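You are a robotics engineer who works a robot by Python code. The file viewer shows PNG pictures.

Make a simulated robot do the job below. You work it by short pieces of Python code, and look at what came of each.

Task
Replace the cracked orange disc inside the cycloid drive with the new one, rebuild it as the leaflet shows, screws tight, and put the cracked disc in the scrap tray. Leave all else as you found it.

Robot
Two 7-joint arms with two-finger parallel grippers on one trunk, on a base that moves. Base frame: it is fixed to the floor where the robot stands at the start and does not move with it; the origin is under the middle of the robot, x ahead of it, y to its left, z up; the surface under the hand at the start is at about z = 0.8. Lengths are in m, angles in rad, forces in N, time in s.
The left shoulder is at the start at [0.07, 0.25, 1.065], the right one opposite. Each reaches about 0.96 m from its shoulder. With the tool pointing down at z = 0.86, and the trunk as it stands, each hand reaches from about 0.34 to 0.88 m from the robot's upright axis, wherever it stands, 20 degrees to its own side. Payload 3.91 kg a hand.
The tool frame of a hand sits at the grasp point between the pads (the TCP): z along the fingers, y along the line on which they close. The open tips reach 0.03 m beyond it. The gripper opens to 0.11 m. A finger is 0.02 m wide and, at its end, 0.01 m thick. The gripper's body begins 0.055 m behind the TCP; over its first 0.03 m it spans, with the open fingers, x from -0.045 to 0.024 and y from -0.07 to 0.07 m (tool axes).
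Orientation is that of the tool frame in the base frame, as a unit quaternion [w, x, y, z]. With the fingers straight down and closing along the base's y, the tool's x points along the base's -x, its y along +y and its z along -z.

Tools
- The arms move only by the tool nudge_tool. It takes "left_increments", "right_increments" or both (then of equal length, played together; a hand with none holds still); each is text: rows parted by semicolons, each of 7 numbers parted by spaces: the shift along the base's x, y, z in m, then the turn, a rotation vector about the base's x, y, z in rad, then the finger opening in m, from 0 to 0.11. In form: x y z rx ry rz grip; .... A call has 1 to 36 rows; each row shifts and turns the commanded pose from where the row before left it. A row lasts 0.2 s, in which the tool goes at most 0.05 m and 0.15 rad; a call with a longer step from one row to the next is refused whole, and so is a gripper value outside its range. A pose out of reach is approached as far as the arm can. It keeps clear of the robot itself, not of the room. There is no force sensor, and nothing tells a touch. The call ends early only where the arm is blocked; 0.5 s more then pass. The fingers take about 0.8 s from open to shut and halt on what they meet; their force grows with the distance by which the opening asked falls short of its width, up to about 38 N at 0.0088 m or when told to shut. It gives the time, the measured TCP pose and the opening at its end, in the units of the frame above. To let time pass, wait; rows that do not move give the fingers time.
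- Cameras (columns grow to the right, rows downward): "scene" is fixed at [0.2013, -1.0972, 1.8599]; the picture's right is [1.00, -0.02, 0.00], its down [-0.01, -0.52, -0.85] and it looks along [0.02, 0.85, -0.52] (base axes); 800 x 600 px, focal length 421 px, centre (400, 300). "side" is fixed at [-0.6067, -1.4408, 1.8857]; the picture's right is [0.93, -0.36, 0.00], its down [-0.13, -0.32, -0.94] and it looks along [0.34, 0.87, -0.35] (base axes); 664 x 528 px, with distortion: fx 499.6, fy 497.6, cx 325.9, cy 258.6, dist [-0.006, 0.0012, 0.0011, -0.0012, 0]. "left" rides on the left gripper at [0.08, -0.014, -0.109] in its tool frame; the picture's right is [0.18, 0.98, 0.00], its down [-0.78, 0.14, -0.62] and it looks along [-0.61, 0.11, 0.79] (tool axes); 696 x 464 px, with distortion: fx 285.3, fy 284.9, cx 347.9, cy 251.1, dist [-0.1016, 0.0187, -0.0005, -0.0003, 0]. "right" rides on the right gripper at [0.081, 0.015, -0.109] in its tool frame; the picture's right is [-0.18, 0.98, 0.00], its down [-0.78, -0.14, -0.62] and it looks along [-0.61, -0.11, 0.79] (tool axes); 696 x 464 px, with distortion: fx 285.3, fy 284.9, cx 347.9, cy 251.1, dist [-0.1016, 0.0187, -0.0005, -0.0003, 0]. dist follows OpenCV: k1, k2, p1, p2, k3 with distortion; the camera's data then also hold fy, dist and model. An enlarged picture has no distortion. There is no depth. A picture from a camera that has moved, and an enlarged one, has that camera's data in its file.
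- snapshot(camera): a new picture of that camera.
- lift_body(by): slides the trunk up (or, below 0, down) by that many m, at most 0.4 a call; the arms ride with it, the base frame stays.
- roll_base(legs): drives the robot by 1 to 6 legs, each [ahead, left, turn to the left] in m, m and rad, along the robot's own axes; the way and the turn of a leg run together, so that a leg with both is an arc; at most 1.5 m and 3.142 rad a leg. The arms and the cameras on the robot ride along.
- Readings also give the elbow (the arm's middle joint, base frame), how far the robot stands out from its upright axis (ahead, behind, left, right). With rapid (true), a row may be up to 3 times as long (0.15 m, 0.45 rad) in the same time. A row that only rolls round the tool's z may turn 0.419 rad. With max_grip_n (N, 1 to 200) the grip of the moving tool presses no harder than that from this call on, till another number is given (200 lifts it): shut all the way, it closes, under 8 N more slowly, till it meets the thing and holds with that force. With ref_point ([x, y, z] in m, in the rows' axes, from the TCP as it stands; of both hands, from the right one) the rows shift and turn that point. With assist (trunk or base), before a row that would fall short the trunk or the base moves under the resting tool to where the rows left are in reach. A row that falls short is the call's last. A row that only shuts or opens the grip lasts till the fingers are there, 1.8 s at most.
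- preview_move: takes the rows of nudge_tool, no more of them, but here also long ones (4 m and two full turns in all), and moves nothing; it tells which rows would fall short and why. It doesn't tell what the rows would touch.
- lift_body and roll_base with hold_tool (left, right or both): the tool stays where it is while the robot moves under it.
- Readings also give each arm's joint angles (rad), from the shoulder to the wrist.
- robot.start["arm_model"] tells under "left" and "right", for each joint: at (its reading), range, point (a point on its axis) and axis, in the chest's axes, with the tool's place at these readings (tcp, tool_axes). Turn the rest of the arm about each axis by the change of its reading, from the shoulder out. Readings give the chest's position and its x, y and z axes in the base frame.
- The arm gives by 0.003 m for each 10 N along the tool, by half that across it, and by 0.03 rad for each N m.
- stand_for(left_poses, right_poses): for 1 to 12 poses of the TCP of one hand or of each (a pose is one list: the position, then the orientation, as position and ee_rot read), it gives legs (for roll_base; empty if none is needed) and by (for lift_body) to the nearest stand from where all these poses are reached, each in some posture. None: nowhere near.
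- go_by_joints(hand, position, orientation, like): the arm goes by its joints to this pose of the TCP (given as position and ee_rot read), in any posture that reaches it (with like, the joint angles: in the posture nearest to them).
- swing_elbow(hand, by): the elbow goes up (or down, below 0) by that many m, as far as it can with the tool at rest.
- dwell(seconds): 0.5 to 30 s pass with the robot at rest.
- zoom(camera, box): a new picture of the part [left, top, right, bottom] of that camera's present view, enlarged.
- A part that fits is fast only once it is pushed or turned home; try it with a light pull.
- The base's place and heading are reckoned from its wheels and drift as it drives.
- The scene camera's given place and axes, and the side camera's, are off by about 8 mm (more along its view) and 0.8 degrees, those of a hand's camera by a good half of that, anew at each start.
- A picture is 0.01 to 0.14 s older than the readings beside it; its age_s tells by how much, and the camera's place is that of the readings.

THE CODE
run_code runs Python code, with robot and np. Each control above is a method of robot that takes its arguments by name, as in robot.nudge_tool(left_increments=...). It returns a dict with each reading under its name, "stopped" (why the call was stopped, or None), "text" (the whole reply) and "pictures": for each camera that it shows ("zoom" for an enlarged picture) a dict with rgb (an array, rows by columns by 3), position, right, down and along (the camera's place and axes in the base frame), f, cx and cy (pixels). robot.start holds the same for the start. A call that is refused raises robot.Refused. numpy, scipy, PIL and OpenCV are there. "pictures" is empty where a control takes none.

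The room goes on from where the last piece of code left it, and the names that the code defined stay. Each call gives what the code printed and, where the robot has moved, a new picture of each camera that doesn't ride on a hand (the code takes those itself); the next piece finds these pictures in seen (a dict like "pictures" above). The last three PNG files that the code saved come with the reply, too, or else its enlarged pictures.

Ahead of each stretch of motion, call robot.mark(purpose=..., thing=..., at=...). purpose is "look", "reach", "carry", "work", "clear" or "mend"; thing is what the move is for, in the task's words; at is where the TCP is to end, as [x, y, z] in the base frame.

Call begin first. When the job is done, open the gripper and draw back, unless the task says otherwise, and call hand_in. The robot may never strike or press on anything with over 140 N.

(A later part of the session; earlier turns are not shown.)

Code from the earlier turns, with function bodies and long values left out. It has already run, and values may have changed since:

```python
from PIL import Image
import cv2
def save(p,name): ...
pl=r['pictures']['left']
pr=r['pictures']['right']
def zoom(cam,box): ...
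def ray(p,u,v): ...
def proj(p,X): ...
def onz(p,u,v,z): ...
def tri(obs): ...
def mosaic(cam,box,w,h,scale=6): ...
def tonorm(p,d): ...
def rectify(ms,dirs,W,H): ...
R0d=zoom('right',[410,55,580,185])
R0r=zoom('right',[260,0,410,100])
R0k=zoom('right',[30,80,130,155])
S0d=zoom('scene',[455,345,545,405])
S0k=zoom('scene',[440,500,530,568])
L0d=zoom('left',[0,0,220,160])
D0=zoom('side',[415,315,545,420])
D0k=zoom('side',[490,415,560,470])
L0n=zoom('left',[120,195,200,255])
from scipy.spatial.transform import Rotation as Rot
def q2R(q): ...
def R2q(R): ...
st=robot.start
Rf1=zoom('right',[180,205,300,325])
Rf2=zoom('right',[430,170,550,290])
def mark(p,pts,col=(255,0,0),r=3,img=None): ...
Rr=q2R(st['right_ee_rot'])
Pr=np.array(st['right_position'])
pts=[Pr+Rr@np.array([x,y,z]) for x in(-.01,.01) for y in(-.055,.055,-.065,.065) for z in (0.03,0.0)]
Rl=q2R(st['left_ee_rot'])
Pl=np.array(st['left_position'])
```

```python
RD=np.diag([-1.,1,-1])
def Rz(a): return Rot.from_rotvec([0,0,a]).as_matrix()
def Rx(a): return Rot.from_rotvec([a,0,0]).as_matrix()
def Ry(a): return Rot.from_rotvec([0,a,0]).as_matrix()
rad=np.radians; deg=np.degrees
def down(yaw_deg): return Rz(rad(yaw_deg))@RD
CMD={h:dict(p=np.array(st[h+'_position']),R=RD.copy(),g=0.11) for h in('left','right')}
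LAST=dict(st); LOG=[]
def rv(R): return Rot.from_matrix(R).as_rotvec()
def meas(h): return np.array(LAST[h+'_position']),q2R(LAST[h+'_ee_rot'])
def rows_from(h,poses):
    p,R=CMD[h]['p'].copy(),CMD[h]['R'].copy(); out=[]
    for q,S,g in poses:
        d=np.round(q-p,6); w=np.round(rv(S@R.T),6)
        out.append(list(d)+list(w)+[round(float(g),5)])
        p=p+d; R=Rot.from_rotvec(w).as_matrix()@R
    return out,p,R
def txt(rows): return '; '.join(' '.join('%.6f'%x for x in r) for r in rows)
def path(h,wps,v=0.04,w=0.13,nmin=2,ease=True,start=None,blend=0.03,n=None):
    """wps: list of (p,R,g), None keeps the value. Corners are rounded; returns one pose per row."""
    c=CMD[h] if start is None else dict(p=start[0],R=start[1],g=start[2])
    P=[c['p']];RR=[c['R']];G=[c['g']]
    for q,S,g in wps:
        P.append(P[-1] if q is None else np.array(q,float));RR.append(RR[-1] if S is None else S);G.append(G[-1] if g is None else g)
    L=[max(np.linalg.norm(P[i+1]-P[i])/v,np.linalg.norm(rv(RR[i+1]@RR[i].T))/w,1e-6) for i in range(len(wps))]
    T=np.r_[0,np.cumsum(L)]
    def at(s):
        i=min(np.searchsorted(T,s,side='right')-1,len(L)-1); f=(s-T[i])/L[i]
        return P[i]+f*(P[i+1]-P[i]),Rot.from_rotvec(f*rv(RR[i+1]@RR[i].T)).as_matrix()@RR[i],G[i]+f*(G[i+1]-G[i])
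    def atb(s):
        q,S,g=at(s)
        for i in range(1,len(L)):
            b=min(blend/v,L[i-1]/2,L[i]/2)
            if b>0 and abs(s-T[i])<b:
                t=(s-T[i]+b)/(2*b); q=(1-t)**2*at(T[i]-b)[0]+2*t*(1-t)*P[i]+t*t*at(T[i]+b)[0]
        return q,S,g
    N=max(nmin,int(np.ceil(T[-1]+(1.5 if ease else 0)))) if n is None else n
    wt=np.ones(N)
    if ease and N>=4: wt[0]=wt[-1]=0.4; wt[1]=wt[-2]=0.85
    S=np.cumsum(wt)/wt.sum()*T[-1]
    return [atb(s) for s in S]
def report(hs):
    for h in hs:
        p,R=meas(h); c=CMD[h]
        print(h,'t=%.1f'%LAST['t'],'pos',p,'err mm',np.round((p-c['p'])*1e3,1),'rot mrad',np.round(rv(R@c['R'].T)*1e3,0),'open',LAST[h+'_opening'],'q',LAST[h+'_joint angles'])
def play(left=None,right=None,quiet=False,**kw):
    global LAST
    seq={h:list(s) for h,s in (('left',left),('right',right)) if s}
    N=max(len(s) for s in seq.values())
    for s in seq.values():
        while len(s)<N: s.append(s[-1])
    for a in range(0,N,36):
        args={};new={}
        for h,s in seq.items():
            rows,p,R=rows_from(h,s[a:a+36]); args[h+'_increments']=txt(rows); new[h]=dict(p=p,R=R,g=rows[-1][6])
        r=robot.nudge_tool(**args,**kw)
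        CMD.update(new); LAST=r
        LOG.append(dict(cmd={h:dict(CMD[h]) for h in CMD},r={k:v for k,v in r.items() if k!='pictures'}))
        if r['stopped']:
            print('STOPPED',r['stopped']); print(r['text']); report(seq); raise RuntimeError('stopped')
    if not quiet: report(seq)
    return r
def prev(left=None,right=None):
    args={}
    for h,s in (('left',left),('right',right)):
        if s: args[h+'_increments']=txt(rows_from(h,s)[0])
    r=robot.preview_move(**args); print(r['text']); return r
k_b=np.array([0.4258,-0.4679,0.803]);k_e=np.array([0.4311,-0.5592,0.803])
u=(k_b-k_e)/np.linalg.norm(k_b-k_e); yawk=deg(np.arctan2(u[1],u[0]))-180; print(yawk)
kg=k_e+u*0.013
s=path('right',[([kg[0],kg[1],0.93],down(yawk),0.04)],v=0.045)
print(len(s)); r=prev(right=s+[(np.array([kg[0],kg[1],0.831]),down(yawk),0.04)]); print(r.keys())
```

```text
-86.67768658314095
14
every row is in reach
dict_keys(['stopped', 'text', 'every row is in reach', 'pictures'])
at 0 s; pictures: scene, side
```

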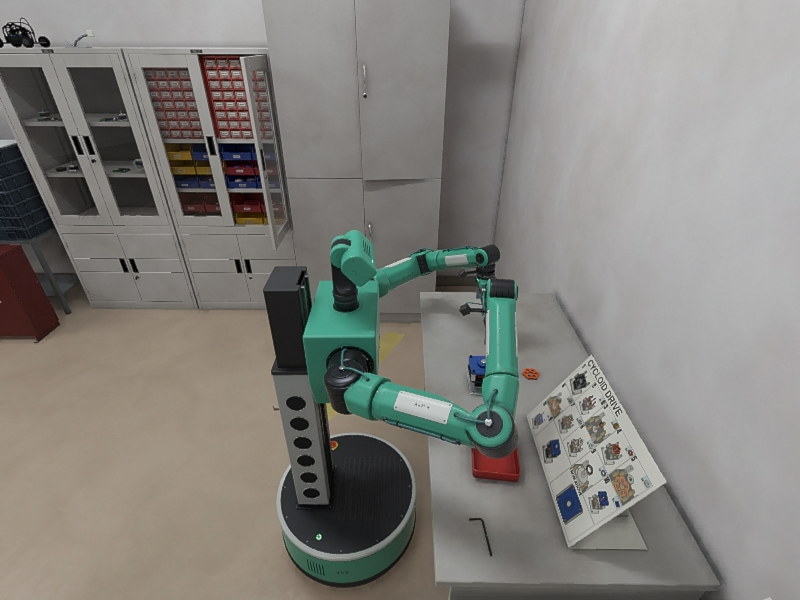

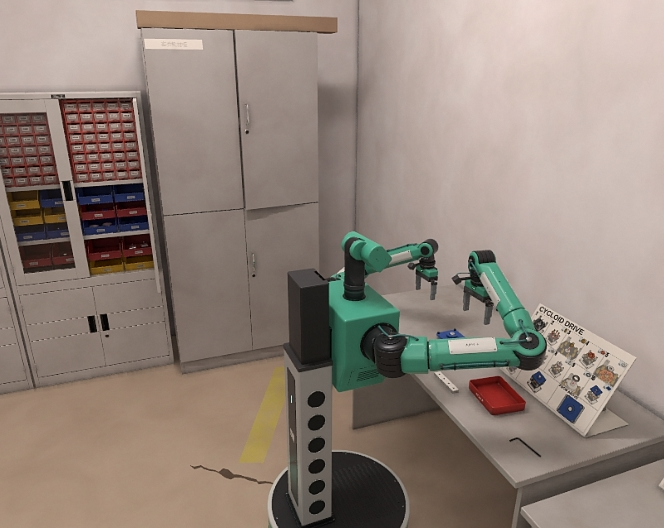

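```python
DIM={'left':(696,464),'right':(696,464),'scene':(800,600),'side':(664,528)}
def tag(p,cam):
    p['cam']=cam
    if cam in CMD:
        p['tcp']=meas(cam); p['cmd']=(CMD[cam]['p'].copy(),CMD[cam]['R'].copy()); p['open']=LAST[cam+'_opening']; p['q']=np.array(LAST[cam+'_joint angles'])
    p['k']=len(LOG); return p
def snap(cam): return tag(robot.snapshot(camera=cam)['pictures'][cam],cam)
def zpx(cam,u,v,w):
    W,H=DIM[cam]; h=w*H/W
    x0=min(max(u-w/2,0),W-w); y0=min(max(v-h/2,0),H-h)
    return tag(zoom(cam,[int(round(x0)),int(round(y0)),int(round(x0+w)),int(round(y0+h))]),cam)
def zat(cam,X,w,full=None):
    full=full or snap(cam); u,v=proj(full,X)[0]; return zpx(cam,u,v,w)
PIC={}
f=snap('right'); PIC['R0']=f
for n,X in dict(NL=[.4701,.0821,.9],NR=[.4683,.0029,.9],FL=[.5494,.0805,.9],FR=[.5474,.0006,.9],rk1=[.384,-.151,.808],rk2=[.386,-.087,.808],key=[.42,-.51,.803],bNR=[.475,-.005,.81],bFR=[.555,-.007,.81]).items():
    PIC['R0'+n]=zat('right',X,80,f)
PIC['R0f1']=zpx('right',240,238,70);PIC['R0f2']=zpx('right',465,203,70)
PIC['L0']=snap('left');PIC['L0f1']=zpx('left',228,195,70);PIC['L0f2']=zpx('left',442,225,70);PIC['L0d']=zpx('left',110,80,220);PIC['L0FL']=zpx('left',52,135,70);PIC['L0b']=zpx('left',118,65,140)
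robot.mark(purpose='reach',thing='hex key',at=[kg[0],kg[1],0.831])
play(right=s)
PIC['R1']=f=snap('right'); save(f,'a.png')
PIC['R1k']=zat('right',[.42,-.51,.803],220,f); save(PIC['R1k'],'b.png')
print(LAST['text'])
```

```text
right t=4.1 pos [ 0.4289 -0.5478  0.9304] err mm [-1.4 -1.6  0.4] rot mrad [ 7.  4. -3.] open 0.0401 q [1.639, 1.607, -1.487, 1.944, -1.513, 1.712, -1.285]
t: 4.1
left_position: [0.5428, 0.2995, 0.9948]
left_ee_rot: [-0.001, 0.0, 1.0, 0.0]
left_opening: 0.1102
left_joint angles: [1.381, 0.918, -0.997, 1.883, 1.588, -2.007, 0.935]
left_elbow: [0.3256, 0.561, 1.0306]
right_position: [0.4289, -0.5478, 0.9304]
right_ee_rot: [-0.004, 0.687, 0.726, 0.001]
right_opening: 0.0401
right_joint angles: [1.639, 1.607, -1.487, 1.944, -1.513, 1.712, -1.285]
right_elbow: [0.0785, -0.6501, 1.0725]
right joints allow a turn about the tool's z of: [4.189, -1.571]
trunk travel left (down, up): [-0.5, 0.44]
robot x, y, heading: [0.0002, 0.0016, 0.002]
stands out: [0.599, 0.29, 0.642, 0.717]
chest position: [0.0034, -0.001, 1.0673]
chest axes: [[1.0, 0.0, -0.0029], [0.0, 1.0, 0.0007], [0.0029, -0.0007, 1.0]]
at 4 s; pictures: scene, side, a.png, b.png
```

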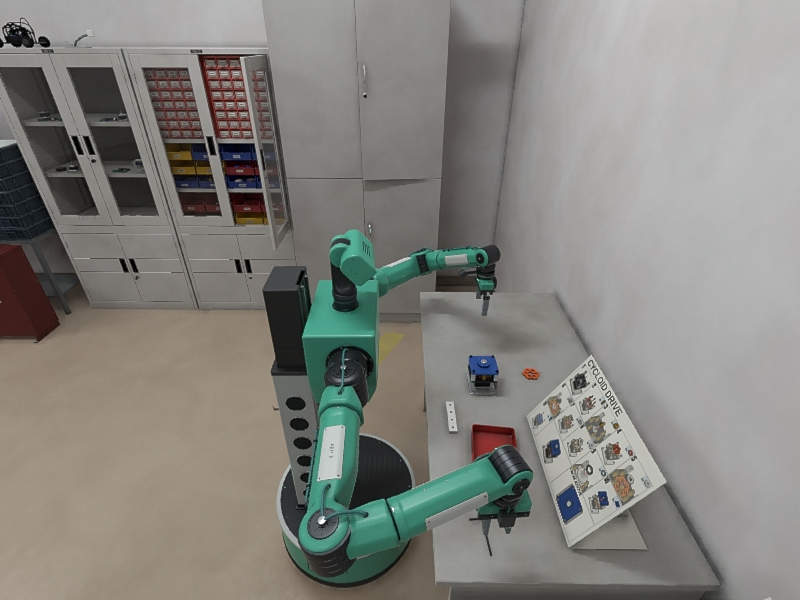

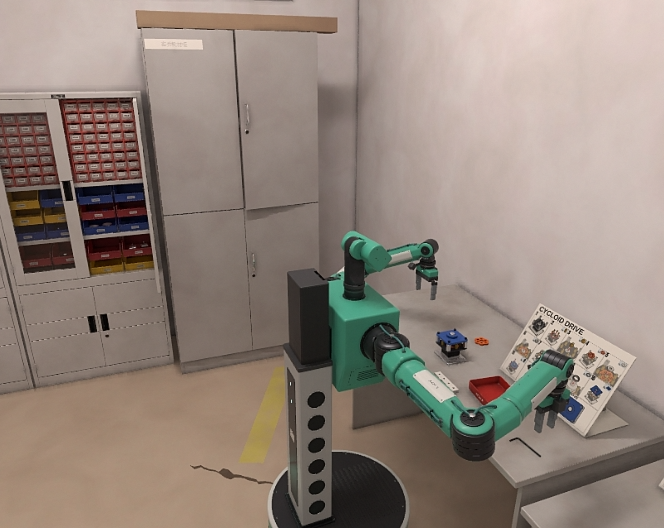

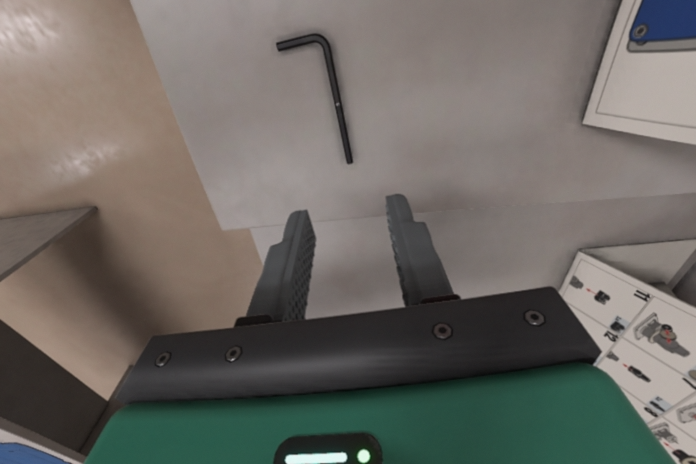

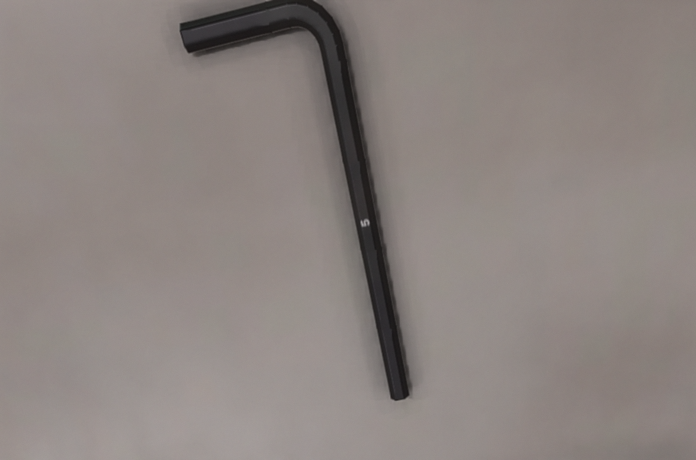

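```python
PIC['S1d']=zpx('scene',484,374,66);PIC['D1d']=zpx('side',451,346,56)
PIC['L1']=snap('left');PIC['L1b']=zpx('left',118,65,140)
a=cv2.cvtColor(PIC['L0b']['rgb'],cv2.COLOR_RGB2GRAY).astype(np.float32);b=cv2.cvtColor(PIC['L1b']['rgb'],cv2.COLOR_RGB2GRAY).astype(np.float32)
print(cv2.phaseCorrelate(a,b),PIC['L0b']['f'],PIC['L0b']['position'],PIC['L1b']['position'],PIC['L0b']['along'],PIC['L1b']['along'])
for n in ('R0','R1','L0','L1'):
    p=PIC[n];P,R=p['tcp'];print(n,R.T@(p['position']-P),R.T@p['right'],R.T@p['down'],R.T@p['along'])
def side(*ims):
    H=max(i.shape[0] for i in ims); return np.hstack([np.pad(i,((0,H-i.shape[0]),(0,0),(0,0))) for i in ims])
def gam(im,g=0.6): return (255*(im/255.)**g).astype(np.uint8)
def show(im,name='a.png'): Image.fromarray(im).save(name)
show(side(gam(PIC['S1d']['rgb']),gam(PIC['D1d']['rgb'])))
PIC['R1k1']=zpx('right',303,45,75);PIC['R1k2']=zpx('right',346,145,75)
show(side(gam(PIC['R1k1']['rgb']),gam(PIC['R1k2']['rgb'])),'b.png')
PIC['R1f1']=zpx('right',302,222,70);PIC['R1f2']=zpx('right',395,207,70)
```

```text
((8.946042839569714, 2.4850515075027317), 0.5535589563405072) 1076.2 [0.4616 0.2861 1.1029] [0.462  0.2838 1.103 ] [ 0.6049  0.1082 -0.7889] [ 0.6041  0.1105 -0.7892]
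R0 [ 0.0818  0.0156 -0.1088] [-0.1809  0.9835 -0.0018] [-0.7745 -0.1436 -0.6161] [-0.6062 -0.1099  0.7877]
R1 [ 0.0824  0.0128 -0.1093] [-0.1802  0.9837 -0.0024] [-0.774  -0.1432 -0.6166] [-0.6069 -0.1093  0.7872]
L0 [ 0.0812 -0.0152 -0.1084] [0.177  0.9842 0.0011] [-0.7752  0.1401 -0.6161] [-0.6065  0.1082  0.7877]
L1 [ 0.081  -0.0157 -0.108 ] [ 0.179   0.9838 -0.0003] [-0.7753  0.1408 -0.6156] [-0.6057  0.1105  0.788 ]
at 4 s; pictures: a.png, b.png
```

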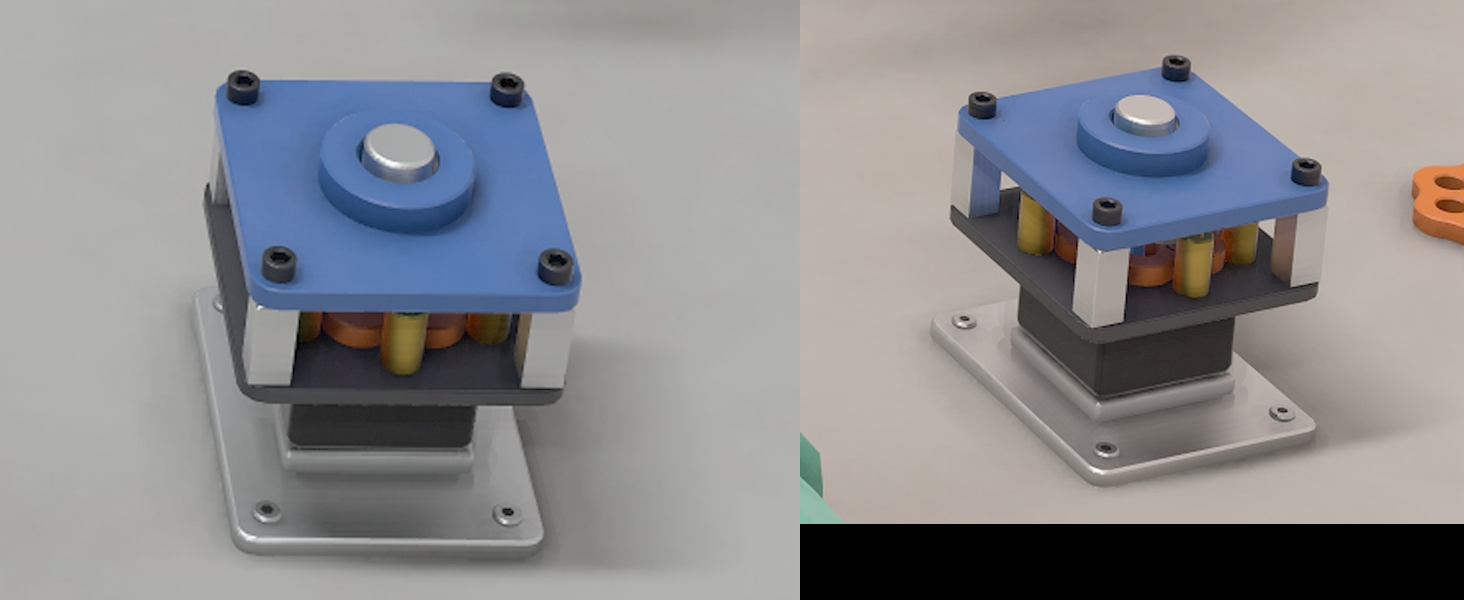

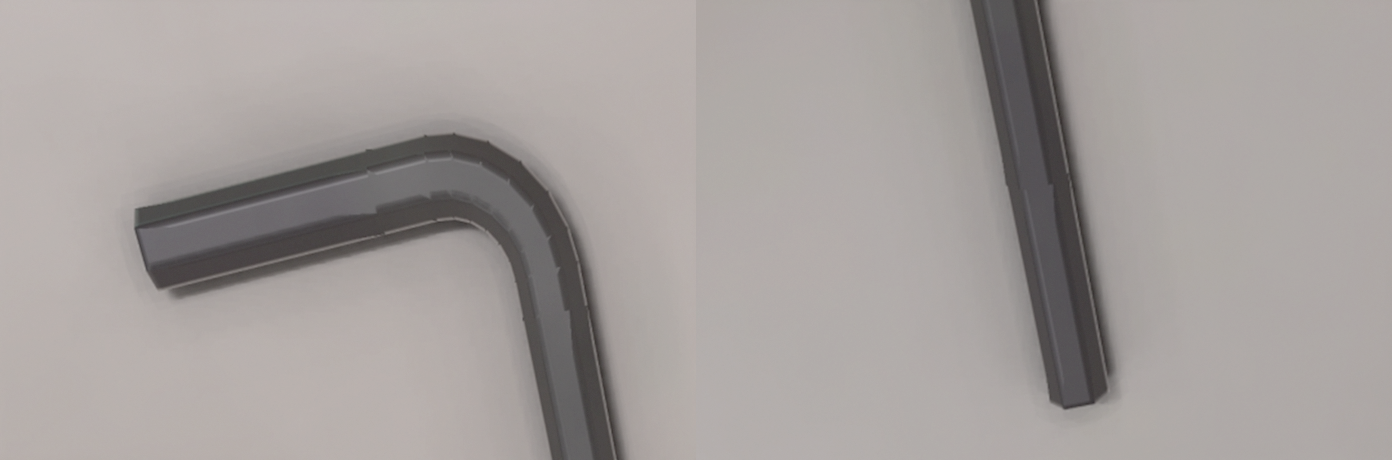

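```python
def enh(im,lo=1,hi=99,g=0.8):
    a,b=np.percentile(im,[lo,hi]); return (255*np.clip((im.astype(float)-a)/(b-a),0,1)**g).astype(np.uint8)
show(np.vstack([side(enh(PIC['R0f1']['rgb']),enh(PIC['R0f2']['rgb'])),side(enh(PIC['R1f1']['rgb']),enh(PIC['R1f2']['rgb']))]))
show(np.vstack([side(enh(PIC['L0f1']['rgb']),enh(PIC['L0f2']['rgb'])),side(enh(PIC['R0key']['rgb']),enh(PIC['R0NR']['rgb']))]),'b.png')
print([PIC[n]['f'] for n in ('R0f1','R0f2','R1f1','R1f2')])
```

```text
[2706.4, 2655.0, 2799.3, 2787.4]
at 4 s; pictures: a.png, b.png
```

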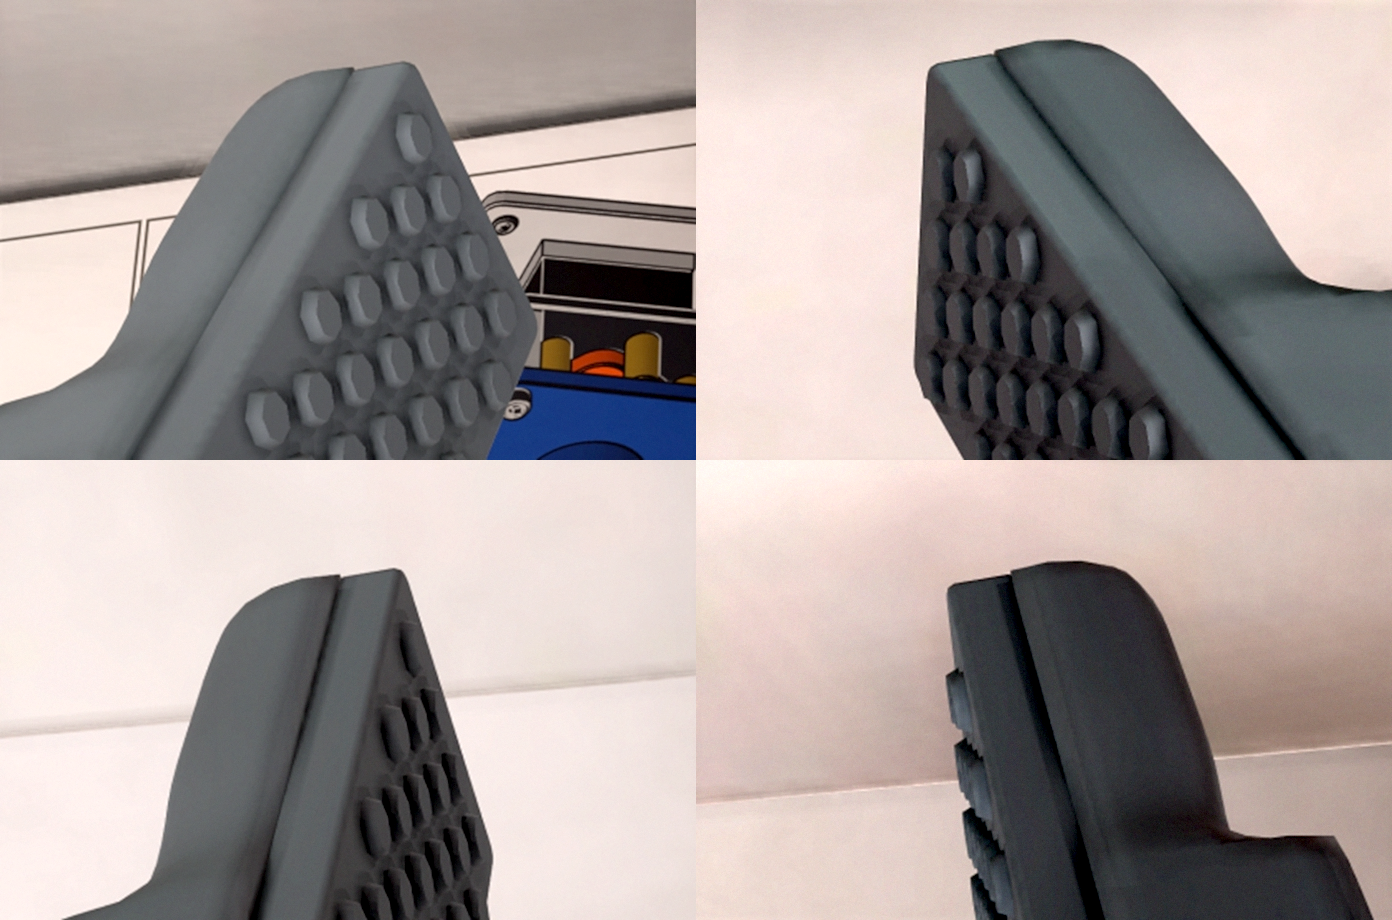

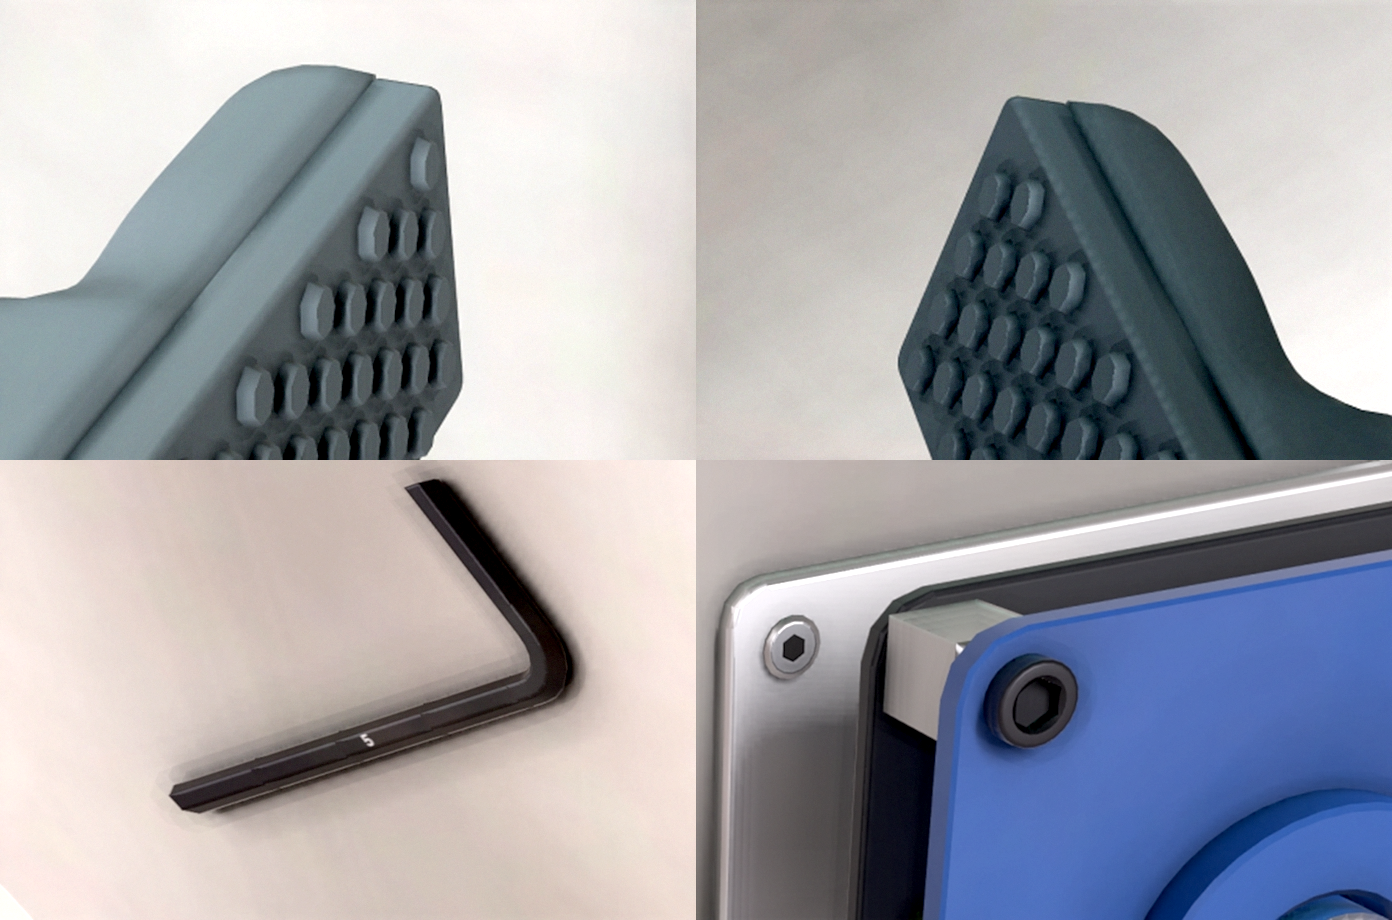

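```python
from scipy.optimize import least_squares
def camT(p):
    M=np.stack([p['right'],p['down'],p['along']],1); U,_,V=np.linalg.svd(M); return np.array(p['position'],float),U@V
def ncoord(p,u,v):
    K=np.array([[p['f'],0,p['cx']],[0,p.get('fy',p['f']),p['cy']],[0,0,1]])
    if p.get('dist') is not None:
        return cv2.undistortPointsIter(np.array([[[u,v]]],float),K,np.array(p['dist'],float),None,None,(3,100,1e-10))[0,0]
    return np.array([(u-p['cx'])/K[0,0],(v-p['cy'])/K[1,1]])
def nomM(sg):
    Z=np.array([-0.6062,-0.1097*sg,0.7877]);X=np.array([-0.1797*sg,0.9837,0]);Z/=np.linalg.norm(Z);X-=Z*(X@Z);X/=np.linalg.norm(X)
    return np.array([0.081,0.0146*sg,-0.1087]),np.stack([X,np.cross(Z,X),Z],1)
NOM={'right':nomM(1),'left':nomM(-1)}
for n,p,cam in (('R0d',R0d,'right'),('R0r',R0r,'right'),('R0k',R0k,'right')):
    for k in ('cam','tcp','cmd','open','q','k'): p[k]=PIC['R0'][k]
    PIC[n]=p
for n,p,cam in (('S0k',S0k,'scene'),('S0d',S0d,'scene'),('D0',D0,'side'),('D0k',D0k,'side')):
    p['cam']=cam;p['k']=0;PIC[n]=p
for k in ('cam','tcp','cmd','open','q','k'): L0d[k]=PIC['L0'][k]
PIC['L0dd']=L0d
OBS=[]  # (pic, landmark, u, v, sigma px)
FOB=[]  # (pic, sx, sy, u, v)
def ob(pic,lm,u,v,s=1.5): OBS.append((pic,lm,u,v,s))
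FOB+=[('R0f1',1,-1,412,60),('R0f1',-1,-1,540,320),('R0f2',1,1,233,63),('R0f2',-1,1,218,372),('R1f1',1,-1,402,107),('R1f1',-1,-1,494,405),('R1f2',1,1,251,125),
      ('L0f1',1,-1,440,87),('L0f1',-1,-1,464,385),('L0f2',1,1,316,95),('L0f2',-1,1,200,365)]
for lm,a,b,c in [('NL',(527,123),(243,81),(183,99)),('NR',(253,172),(279,258),(307,206)),('FL',(458,383),(507,83),(377,63)),('FR',(226,417),(555,261),(506,166)),('shaft',(377,294),(398,146),(345,109))]:
    ob('R0d',lm,*a);ob('S1d',lm,*b);ob('D1d',lm,*c)
ob('L0dd','FL',183,377)
ob('R0d','bNR',151,150);ob('S1d','bNR',266,510);ob('D1d','bNR',306,448)
ob('R0d','bFR',144,331);ob('S1d','bFR',508,513);ob('D1d','bFR',482,411)
ob('L0dd','bNL',346,76);ob('D1d','bNL',164,320);ob('L0dd','bFL',412,311)
ob('R0key','k5',367,280);ob('R1k','k5',365,223,1);ob('S0k','k5',413,312);ob('D0k','k5',366,293)
ob('R0key','kE',184,338,3);ob('R1k2','kE',383,397,3);ob('S0k','kE',456,491,2);ob('D0k','kE',478,393,2)
ob('R0key','kS',423,24,4);ob('R1k1','kS',147,249,3);ob('S0k','kS',263,173,2);ob('D0k','kS',188,244,2)
for i,(a,b) in enumerate(zip([(174,158),(290,133),(409,108),(529,83)],[(199,363),(175,339),(152,316),(130,294)])):
    ob('R0r','rk%d'%i,*a);ob('D0','rk%d'%i,*b)
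LM={}
def ex(w): return Rot.from_rotvec(w).as_matrix()
def tcp_src(p,src):
    if src=='tcp': return p['tcp']
    c,C=camT(p); m,M=NOM[p['cam']]; R=C@M.T; return c-R@m,R
MOUNT={h:NOM[h] for h in NOM}; FIX={}; STN={}; FG=np.array([0.0093,0.0005,0.03])
def BA(src='tcp',sp=0.0007,sr=0.0015,verbose=True,extra=None):
    global FG
    lms=sorted({o[1] for o in OBS}); lms=[l for l in lms if len({(PIC[o[0]]['cam'],PIC[o[0]]['k'] if PIC[o[0]]['cam'] in NOM else 0) for o in OBS if o[1]==l})>1]
    obs=[o for o in OBS if o[1] in lms]
    for l in lms:
        if l not in LM: LM[l]=tri([(PIC[o[0]],o[2],o[3]) for o in obs if o[1]==l])[0]
    stn={}
    for o in obs:
        p=PIC[o[0]]; stn.setdefault((p['cam'],p['k'] if p['cam'] in NOM else 0),p)
    sk=list(stn); base={k:(tcp_src(stn[k],src) if k[0] in NOM else camT(stn[k])) for k in sk}
    nc=[ncoord(PIC[o[0]],o[2],o[3]) for o in obs]; fc=[ncoord(PIC[o[0]],o[3],o[4]) for o in FOB]
    ok=[(PIC[o[0]]['cam'],PIC[o[0]]['k'] if PIC[o[0]]['cam'] in NOM else 0) for o in obs]
    def unpack(x):
        mo={h:(NOM[h][0]+x[6*i:6*i+3],ex(x[6*i+3:6*i+6])@NOM[h][1]) for i,h in enumerate(('left','right'))}
        S={k:(base[k][0]+x[15+6*i:18+6*i],ex(x[18+6*i:21+6*i])@base[k][1]) for i,k in enumerate(sk)}
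        L=dict(zip(lms,x[15+6*len(sk):].reshape(-1,3))); return mo,x[12:15],S,L
    def res(x):
        mo,fg,S,L=unpack(x); r=[]
        C={k:((S[k][0]+S[k][1]@mo[k[0]][0],S[k][1]@mo[k[0]][1]) if k[0] in NOM else S[k]) for k in sk}
        for o,n,k in zip(obs,nc,ok):
            c=C[k][1].T@(L[o[1]]-C[k][0]); r+=list((c[:2]/c[2]-n)*PIC[o[0]]['f']/o[4])
        for o,n in zip(FOB,fc):
            p=PIC[o[0]]; m,M=mo[p['cam']]; c=M.T@(np.array([o[1]*fg[0],o[2]*(p['open']/2+fg[1]),fg[2]])-m); r+=list((c[:2]/c[2]-n)*p['f']/3)
        for i in range(2): r+=list(x[6*i:6*i+3]/0.004)+list(x[6*i+3:6*i+6]/0.008)
        r+=list((fg-[0.0095,0.0003,0.03])/[0.001,0.0007,0.0005])
        for i,k in enumerate(sk):
            a,b=(sp,sr) if k[0] in NOM else (0.008,0.012)
            r+=list(x[15+6*i:18+6*i]/a)+list(x[18+6*i:21+6*i]/b)
        if extra: r+=extra(L)
        return np.array(r)
    x0=np.r_[np.zeros(12),FG,np.zeros(6*len(sk)),np.concatenate([LM[l] for l in lms])]
    s=least_squares(res,x0,x_scale=0.001,loss='soft_l1',f_scale=2)
    mo,FG,S,L=unpack(s.x); MOUNT.update(mo); LM.update(L); STN.update(S)
    sd=np.sqrt(np.diag(np.linalg.inv(s.jac.T@s.jac)))
    print('cost %.1f'%s.cost,'FG',FG*1e3)
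    for i,h in enumerate(('left','right')): print(h,np.round(s.x[6*i:6*i+6]*1e3,2),'+-',np.round(sd[6*i:6*i+6]*1e3,1))
    rr=s.fun[:2*len(obs)].reshape(-1,2)
    for o,e in zip(obs,rr):
        if np.abs(e).max()>2.5: print('big',o,np.round(e,1))
    if verbose:
        for i,k in enumerate(sk): print(k,np.round(s.x[15+6*i:21+6*i]*1e3,1))
        for j,l in enumerate(lms): print(l,L[l],np.round(sd[15+6*len(sk)+3*j:][:3]*1e3,1))
BA('cam',verbose=False);BA('tcp')
```

```text
cost 14.6 FG [ 9.7453  0.8205 29.9175]
left [-1.39  5.91 -1.15 -0.46  2.34  6.99] +- [0.9 1.2 0.8 5.8 6.4 3.4]
right [-1.45 -0.48  5.61 -1.86  3.22  7.53] +- [0.6 0.5 0.7 2.6 3.6 1.8]
cost 14.7 FG [ 9.7528  0.8208 29.9199]
left [-1.23  6.   -1.07 -0.05  1.26  7.22] +- [0.9 1.2 0.8 5.9 6.3 3.5]
right [-1.33 -0.65  5.66 -2.91  2.36  7.33] +- [0.6 0.5 0.7 2.7 3.6 1.8]
('right', 0) [ 0.1  0.2 -0.   0.5  0.2 -0.6]
('scene', 0) [ 0.4 12.8 -5.5 -5.2 -0.2  2.6]
('side', 0) [-4.8 -5.6 -0.7  4.9  0.8 -2.2]
('left', 0) [-0.4 -0.1 -0.   0.   0.2 -0.4]
('right', 1) [ 0.3 -0.2  0.1 -0.1 -0.2 -0.2]
FL [0.5503 0.0765 0.8983] [1.  1.  1.5]
FR [ 0.5474 -0.0026  0.899 ] [1.  1.  1.5]
NL [0.4718 0.078  0.899 ] [1.  1.4 1.8]
NR [0.4697 0.0003 0.8984] [0.9 1.  1.5]
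bFR [ 0.5437 -0.0081  0.8076] [1.1 1.1 1.6]
bNL [0.4765 0.0844 0.807 ] [1.2 1.2 1.7]
bNR [ 0.4736 -0.0064  0.808 ] [1.  1.1 1.6]
k5 [ 0.4263 -0.5059  0.8051] [0.7 0.9 1.5]
kE [ 0.4292 -0.553   0.8025] [0.8 1.  1.6]
kS [ 0.3907 -0.4631  0.8021] [0.7 0.8 1.6]
rk0 [ 0.3841 -0.1669  0.81  ] [0.8 0.8 1.8]
rk1 [ 0.385  -0.1349  0.8103] [0.8 0.8 1.8]
rk2 [ 0.386  -0.1028  0.8103] [0.8 0.8 1.9]
rk3 [ 0.387  -0.0711  0.8103] [0.9 0.8 2. ]
shaft [0.5101 0.0386 0.9071] [1.  1.2 1.7]
at 4 s; pictures: none, as the robot has not moved
```

```python
def fixp(p,tcp=None):
    q=dict(p); cam=p['cam']
    if cam in NOM:
        P,R=tcp if tcp is not None else STN.get((cam,p['k']),None) or avgtcp(p)
        m,M=MOUNT[cam]; c,C=P+R@m,R@M
    else: c,C=STN[(cam,0)]
    q.update(position=c,right=C[:,0],down=C[:,1],along=C[:,2]); return q
def avgtcp(p):
    P1,R1=tcp_src(p,'tcp');P2,R2=tcp_src(p,'cam'); return P1,R2
def intool(p): return fixp(p,(np.zeros(3),np.eye(3)))
q1=fixp(PIC['R1k1']);q2=fixp(PIC['R1k2'])
A=onz(q1,553,330,0.805);B=onz(q2,380,400,0.805);C=onz(q1,146,243,0.805);Dd=onz(q1,370,195,0.805)
u=(A-B)/np.linalg.norm(A-B);sdir=(C-Dd)/np.linalg.norm(C-Dd);print(A,B,C,u,sdir,'long',(C-B)@u,'short',(C-B)@np.cross([0,0,1],u))
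yawk=deg(np.arctan2(u[1],u[0]))-180; kg=B+u*0.012; print(yawk,kg)
KEY0=dict(E=B.copy(),u=u.copy())
err=meas('right')[0]-CMD['right']['p']
play(right=path('right',[([kg[0]-err[0],kg[1]-err[1],0.845],down(yawk),0.022)],v=0.03))
PIC['R2']=f=snap('right')
PIC['R2k']=zpx('right',348,180,200);PIC['R2k1']=zat('right',(A+C)/2+u*0.005,130,fixp(f))
show(side(gam(f['rgb']),gam(PIC['R2k']['rgb'])));show(gam(PIC['R2k1']['rgb']),'b.png')
p=f;P,R=p['tcp'];print(R.T@(p['position']-P),R.T@p['right'],R.T@p['down'],R.T@p['along'])
```

```text
[ 0.4242 -0.4732  0.805 ] [ 0.429  -0.5523  0.805 ] [ 0.3913 -0.4628  0.805 ] [-0.0612  0.9981  0.    ] [-0.9995 -0.032   0.    ] long 0.09158965252526328 short 0.03216489993149785
-86.49020478618391 [ 0.4283 -0.5403  0.805 ]
right t=5.8 pos [ 0.4277 -0.5402  0.8443] err mm [-2.  -1.5 -0.7] rot mrad [-2.  4. -0.] open 0.0217 q [1.503, 1.613, -1.576, 1.97, -1.597, 1.501, -1.272]
[ 0.0811  0.0143 -0.1099] [-0.1783  0.984   0.0006] [-0.7772 -0.1404 -0.6133] [-0.6034 -0.1099  0.7899]
at 6 s; pictures: scene, side, a.png, b.png
```

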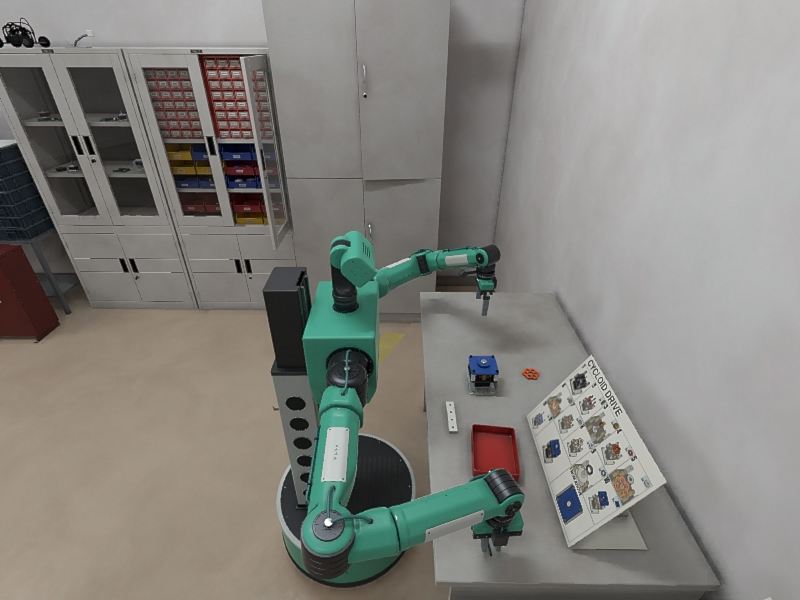

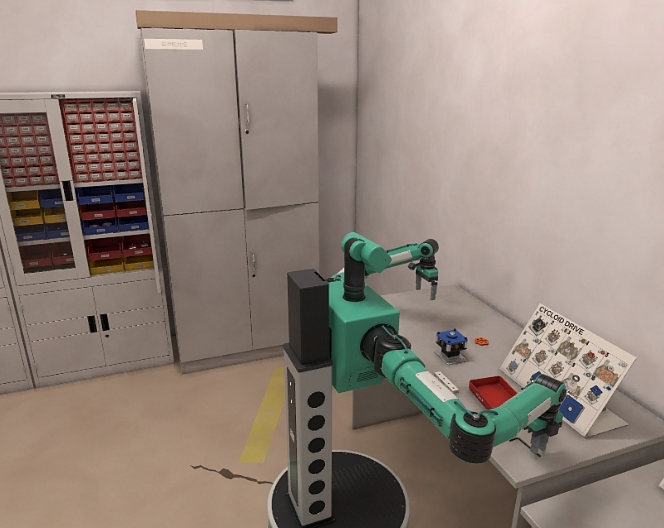

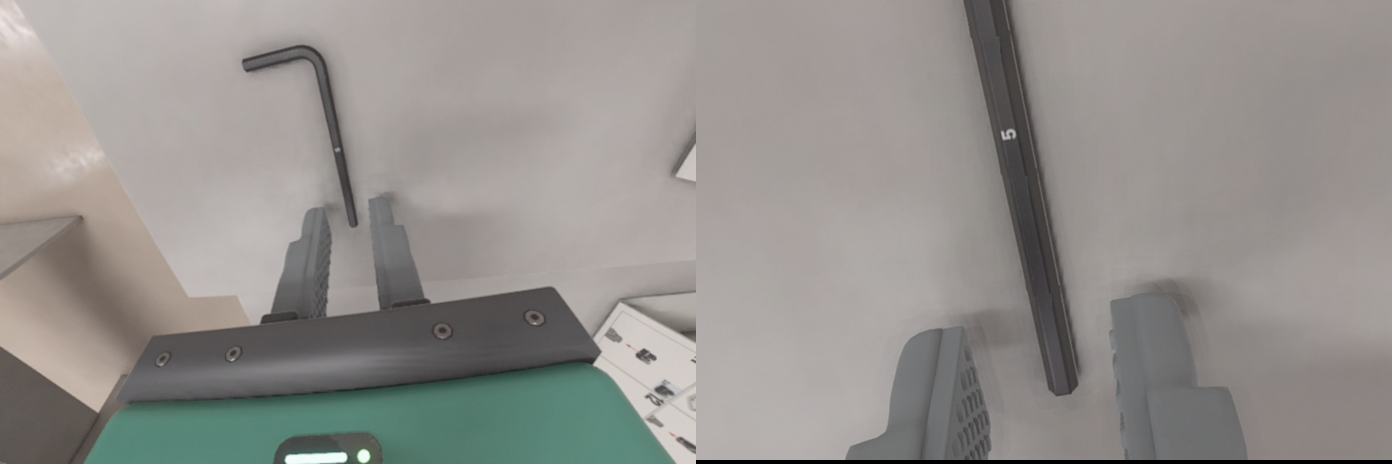

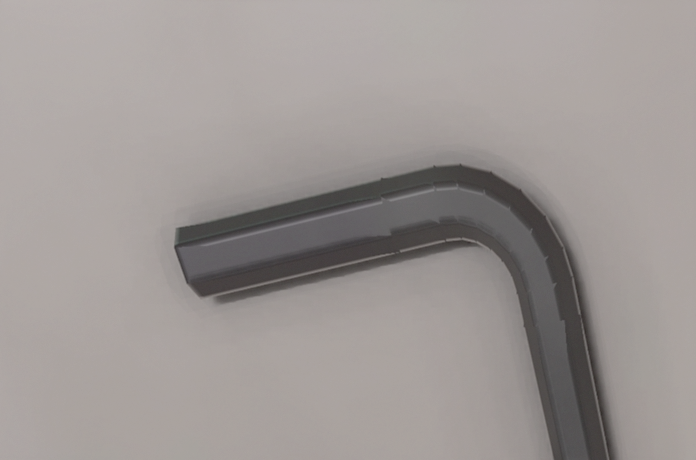

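```python
ob('R2k','k5',313,134,1);ob('R2k','kE',367,389,2);ob('R2k1','kS',188,262,3)
ob('R1k1','kA',375,212,1.5);ob('R2k1','kA',390,235,1.5);ob('R1k1','kB',570,311,1.5);ob('R2k1','kB',565,322,1.5)
ob('R1k1','kC',135,210,1.5);ob('R2k1','kC',175,229,1.5);ob('R1k1','kD',160,289,1.5);ob('R2k1','kD',201,297,1.5)
FOB+=[('R2k',1,-1,266,325),('R2k',1,1,414,299)]
_old=tcp_src
def tcp_src(p,src):
    if src=='tcp': return p['tcp']
    c,C=camT(p); m,M=NOM[p['cam']]; R=C@M.T; P=c-R@m
    if src=='cam': return P,R
    P1,R1=p['tcp']; return (P+P1)/2,ex(0.5*rv(R1@R.T))@R
def avgtcp(p): return tcp_src(p,'avg')
BA('cam',verbose=False);BA('tcp',verbose=False);BA('avg',sp=0.0006,sr=0.0015)
P,R=STN[('right',2)];print(P,rv(R@CMD['right']['R'].T)*1e3)
for l in('k5','kE','kA','kB','kC','kD'): print(l,R.T@(LM[l]-P)*1e3)
```

```text
cost 16.2 FG [ 9.7548  0.8452 29.9192]
left [-1.25  5.95 -1.16 -0.22  1.61  7.03] +- [0.9 1.2 0.8 5.8 6.3 3.4]
right [-1.31 -0.51  5.61 -1.9   2.4   7.19] +- [0.6 0.4 0.7 2.3 3.4 1.7]
cost 15.8 FG [ 9.7582  0.8462 29.9226]
left [-1.19  6.06 -1.14  0.27  1.29  7.41] +- [0.9 1.2 0.8 5.8 6.3 3.4]
right [-1.39 -0.66  5.54 -3.01  3.08  7.26] +- [0.6 0.4 0.7 2.3 3.4 1.7]
cost 15.8 FG [ 9.7568  0.8465 29.9208]
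left [-1.24  6.04 -1.17  0.15  1.65  7.34] +- [0.9 1.2 0.8 5.8 6.3 3.4]
right [-1.33 -0.6   5.58 -2.56  2.65  7.22] +- [0.5 0.4 0.7 2.2 3.2 1.6]
('right', 0) [ 0.2  0.1  0.1  0.2  0.1 -0.3]
('scene', 0) [ 0.2 14.4 -5.9 -5.3  0.2  2.2]
('side', 0) [-4.3 -3.3 -1.   4.9  1.1 -2.7]
('left', 0) [-0.3 -0.  -0.   0.   0.2 -0.4]
('right', 1) [ 0.4  0.   0.1 -0.  -0.3 -0.4]
('right', 2) [-0.3 -0.1 -0.1 -0.   0.   0.1]
FL [0.5498 0.0766 0.8988] [0.9 1.  1.4]
FR [ 0.5468 -0.0024  0.8995] [0.9 1.  1.5]
NL [0.4713 0.0781 0.8996] [1.  1.3 1.7]
NR [0.4693 0.0005 0.899 ] [0.8 0.9 1.5]
bFR [ 0.5431 -0.0079  0.8083] [1.  1.  1.6]
bNL [0.4761 0.0845 0.8077] [1.2 1.1 1.6]
bNR [ 0.4731 -0.0062  0.8087] [0.9 1.  1.5]
k5 [ 0.4257 -0.505   0.8057] [0.5 0.6 1.3]
kA [ 0.4103 -0.4626  0.8064] [0.7 0.5 3.3]
kB [ 0.4253 -0.4713  0.8074] [0.5 0.5 3.1]
kC [ 0.3901 -0.4597  0.804 ] [0.8 0.5 2.5]
kD [ 0.3906 -0.4652  0.804 ] [0.7 0.5 2.4]
kE [ 0.4285 -0.5522  0.8033] [0.5 0.7 1.3]
kS [ 0.3901 -0.4623  0.8029] [0.5 0.5 1.3]
rk0 [ 0.3837 -0.1664  0.8107] [0.7 0.7 1.7]
rk1 [ 0.3846 -0.1344  0.811 ] [0.7 0.7 1.7]
rk2 [ 0.3856 -0.1023  0.811 ] [0.8 0.7 1.8]
rk3 [ 0.3866 -0.0707  0.811 ] [0.8 0.7 1.9]
shaft [0.5097 0.0388 0.9077] [1.  1.1 1.6]
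[ 0.4273 -0.5401  0.8446] [0.2374 4.7387 0.1346]
k5 [35.077   0.7266 38.8622]
kE [-12.1293   0.6556  41.2749]
kA [ 78.3753 -11.9684  38.3052]
kB [68.8187  2.4094 37.1885]
kC [ 82.4972 -32.0075  40.8078]
kD [ 77.0294 -31.7906  40.7714]
at 6 s; pictures: none, as the robot has not moved
```

```python
c=CMD['right']['p']
tgt=c+np.array([0.0007,0,-0.0135])
robot.mark(purpose='reach',thing='hex key',at=list(tgt))
s=path('right',[(tgt,None,0.016)],v=0.008,nmin=3)
play(right=s+[(tgt,CMD['right']['R'],0.0)],max_grip_n=22)
PIC['R3']=f=snap('right');PIC['R3k']=zpx('right',348,190,160)
show(side(gam(f['rgb']),gam(PIC['R3k']['rgb'])))
```

```text
right t=7.6 pos [ 0.4292 -0.5382  0.8303] err mm [-1.2  0.5 -1.2] rot mrad [ 1.  1. -2.] open 0.0045 q [1.478, 1.606, -1.59, 1.963, -1.607, 1.466, -1.271]
at 8 s; pictures: scene, side, a.png
```

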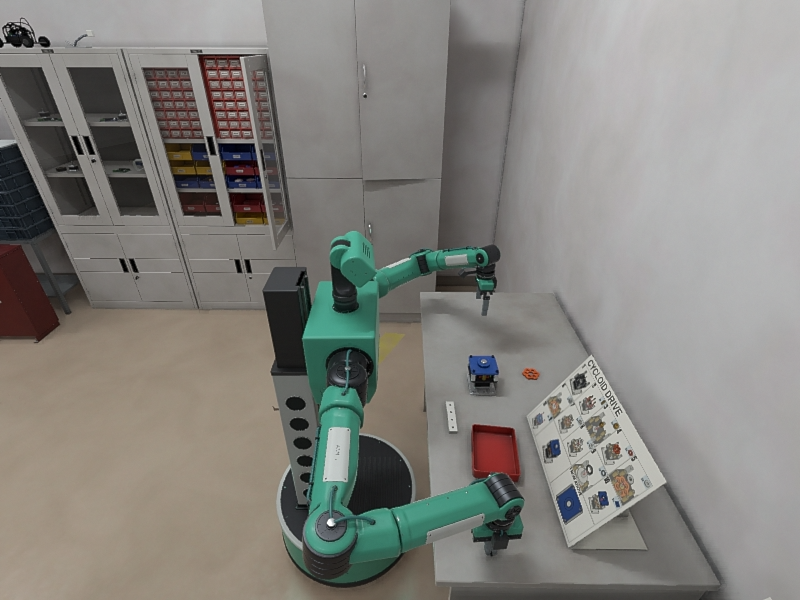

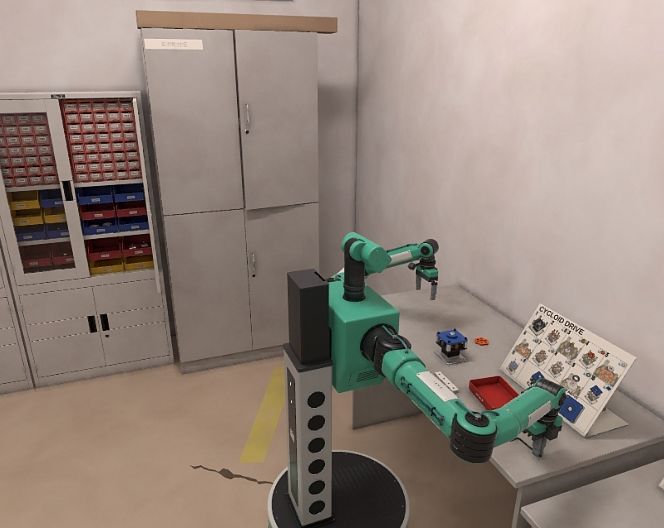

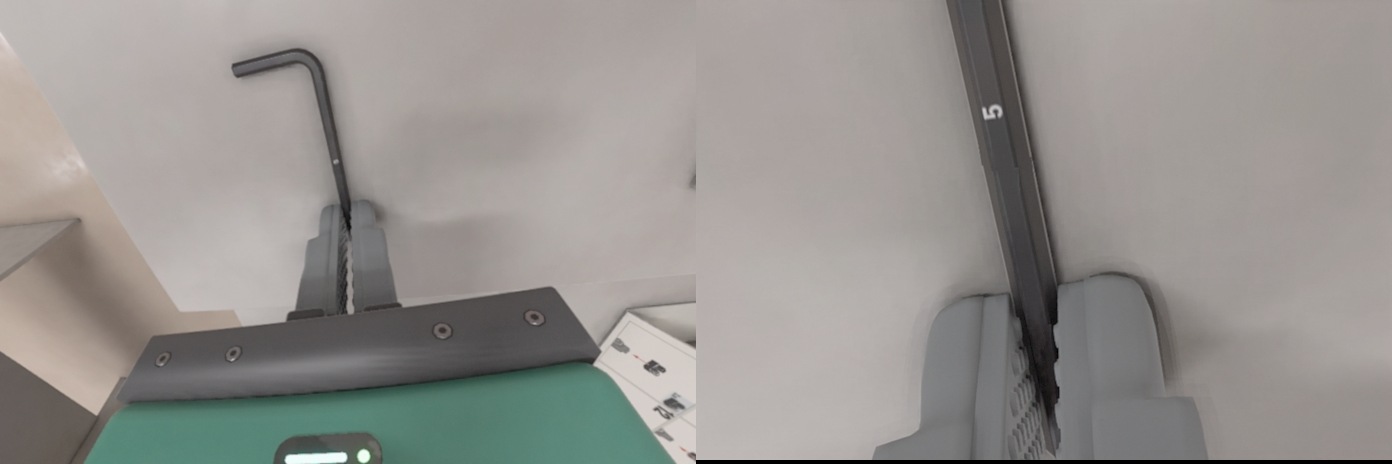

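```python
KPICK=dict(p=CMD['right']['p'].copy(),R=CMD['right']['R'].copy())
a=rad(35)
HR=Rx(np.pi/2-a)@RD; HL=Rx(-a)@RD
Hp=np.array([0.53,-0.06,1.04])
kgrip=Hp+HR@np.array([0.040,0,0.028])
HLp=kgrip-HL@np.array([0,0,0.022]); HLpre=HLp-HL[:,2]*0.05
print(kgrip,HLp,HLpre)
c=CMD['right']['p']
sR=path('right',[(c+[0,0.005,0.07],None,0),(c+[0.02,0.12,0.15],down(-65),0),(Hp,HR,0)],v=0.043,w=0.125,blend=0.05)
sL=path('left',[(HLpre,HL,0.03)],n=len(sR))
print(len(sR))
prev(left=sL+[(HLp,HL,0.03)],right=sR+[sR[-1]])
```

```text
[ 0.49   -0.0371  1.0239] [ 0.49   -0.0244  1.042 ] [0.49   0.0042 1.0829]
19
every row is in reach
at 8 s; pictures: scene, side
```

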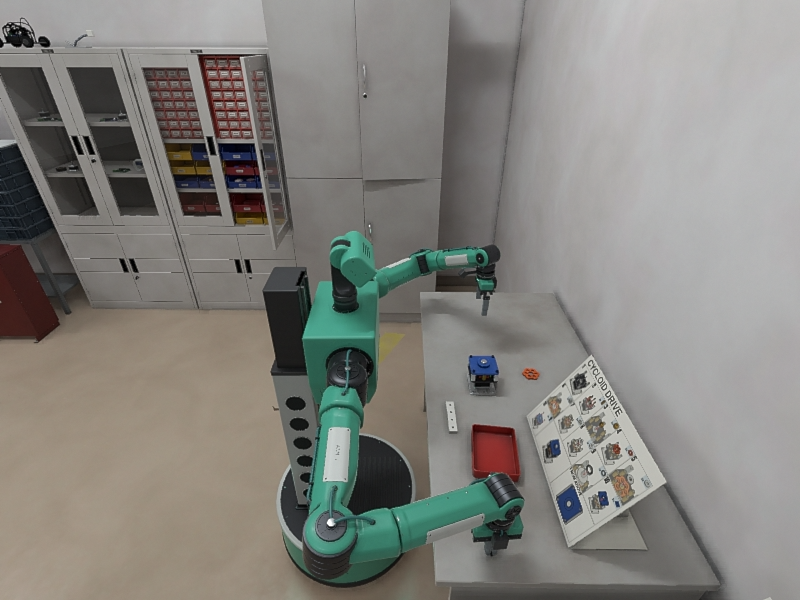

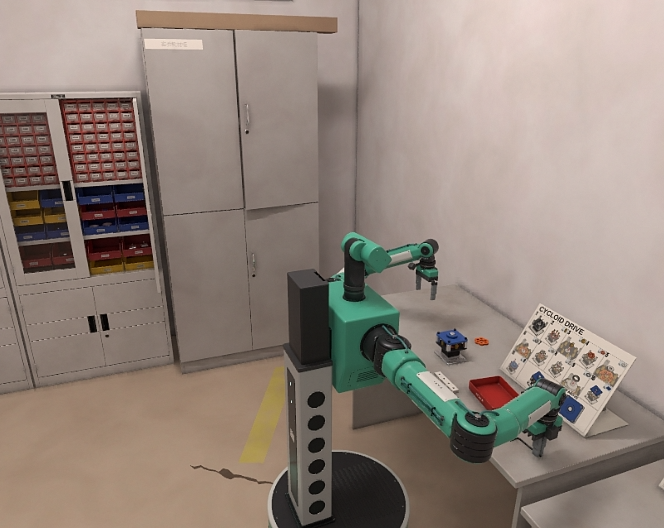

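```python
robot.mark(purpose='carry',thing='hex key',at=list(Hp))
play(left=sL,right=sR)
PIC['R4']=snap('right');PIC['L4']=snap('left')
show(side(gam(PIC['L4']['rgb']),gam(PIC['R4']['rgb'])))
```

```text
left t=12.2 pos [0.4896 0.002  1.083 ] err mm [-0.4 -2.2  0.1] rot mrad [-0.  3.  3.] open 0.0349 q [1.58, 0.532, -1.087, 1.932, 1.834, -1.414, 1.461]
right t=12.2 pos [ 0.5301 -0.0604  1.0408] err mm [ 0.1 -0.4  0.8] rot mrad [ 0.  0. -4.] open 0.0046 q [1.452, 0.808, -1.183, 1.957, -1.121, 1.005, -2.058]
at 12 s; pictures: scene, side, a.png
```

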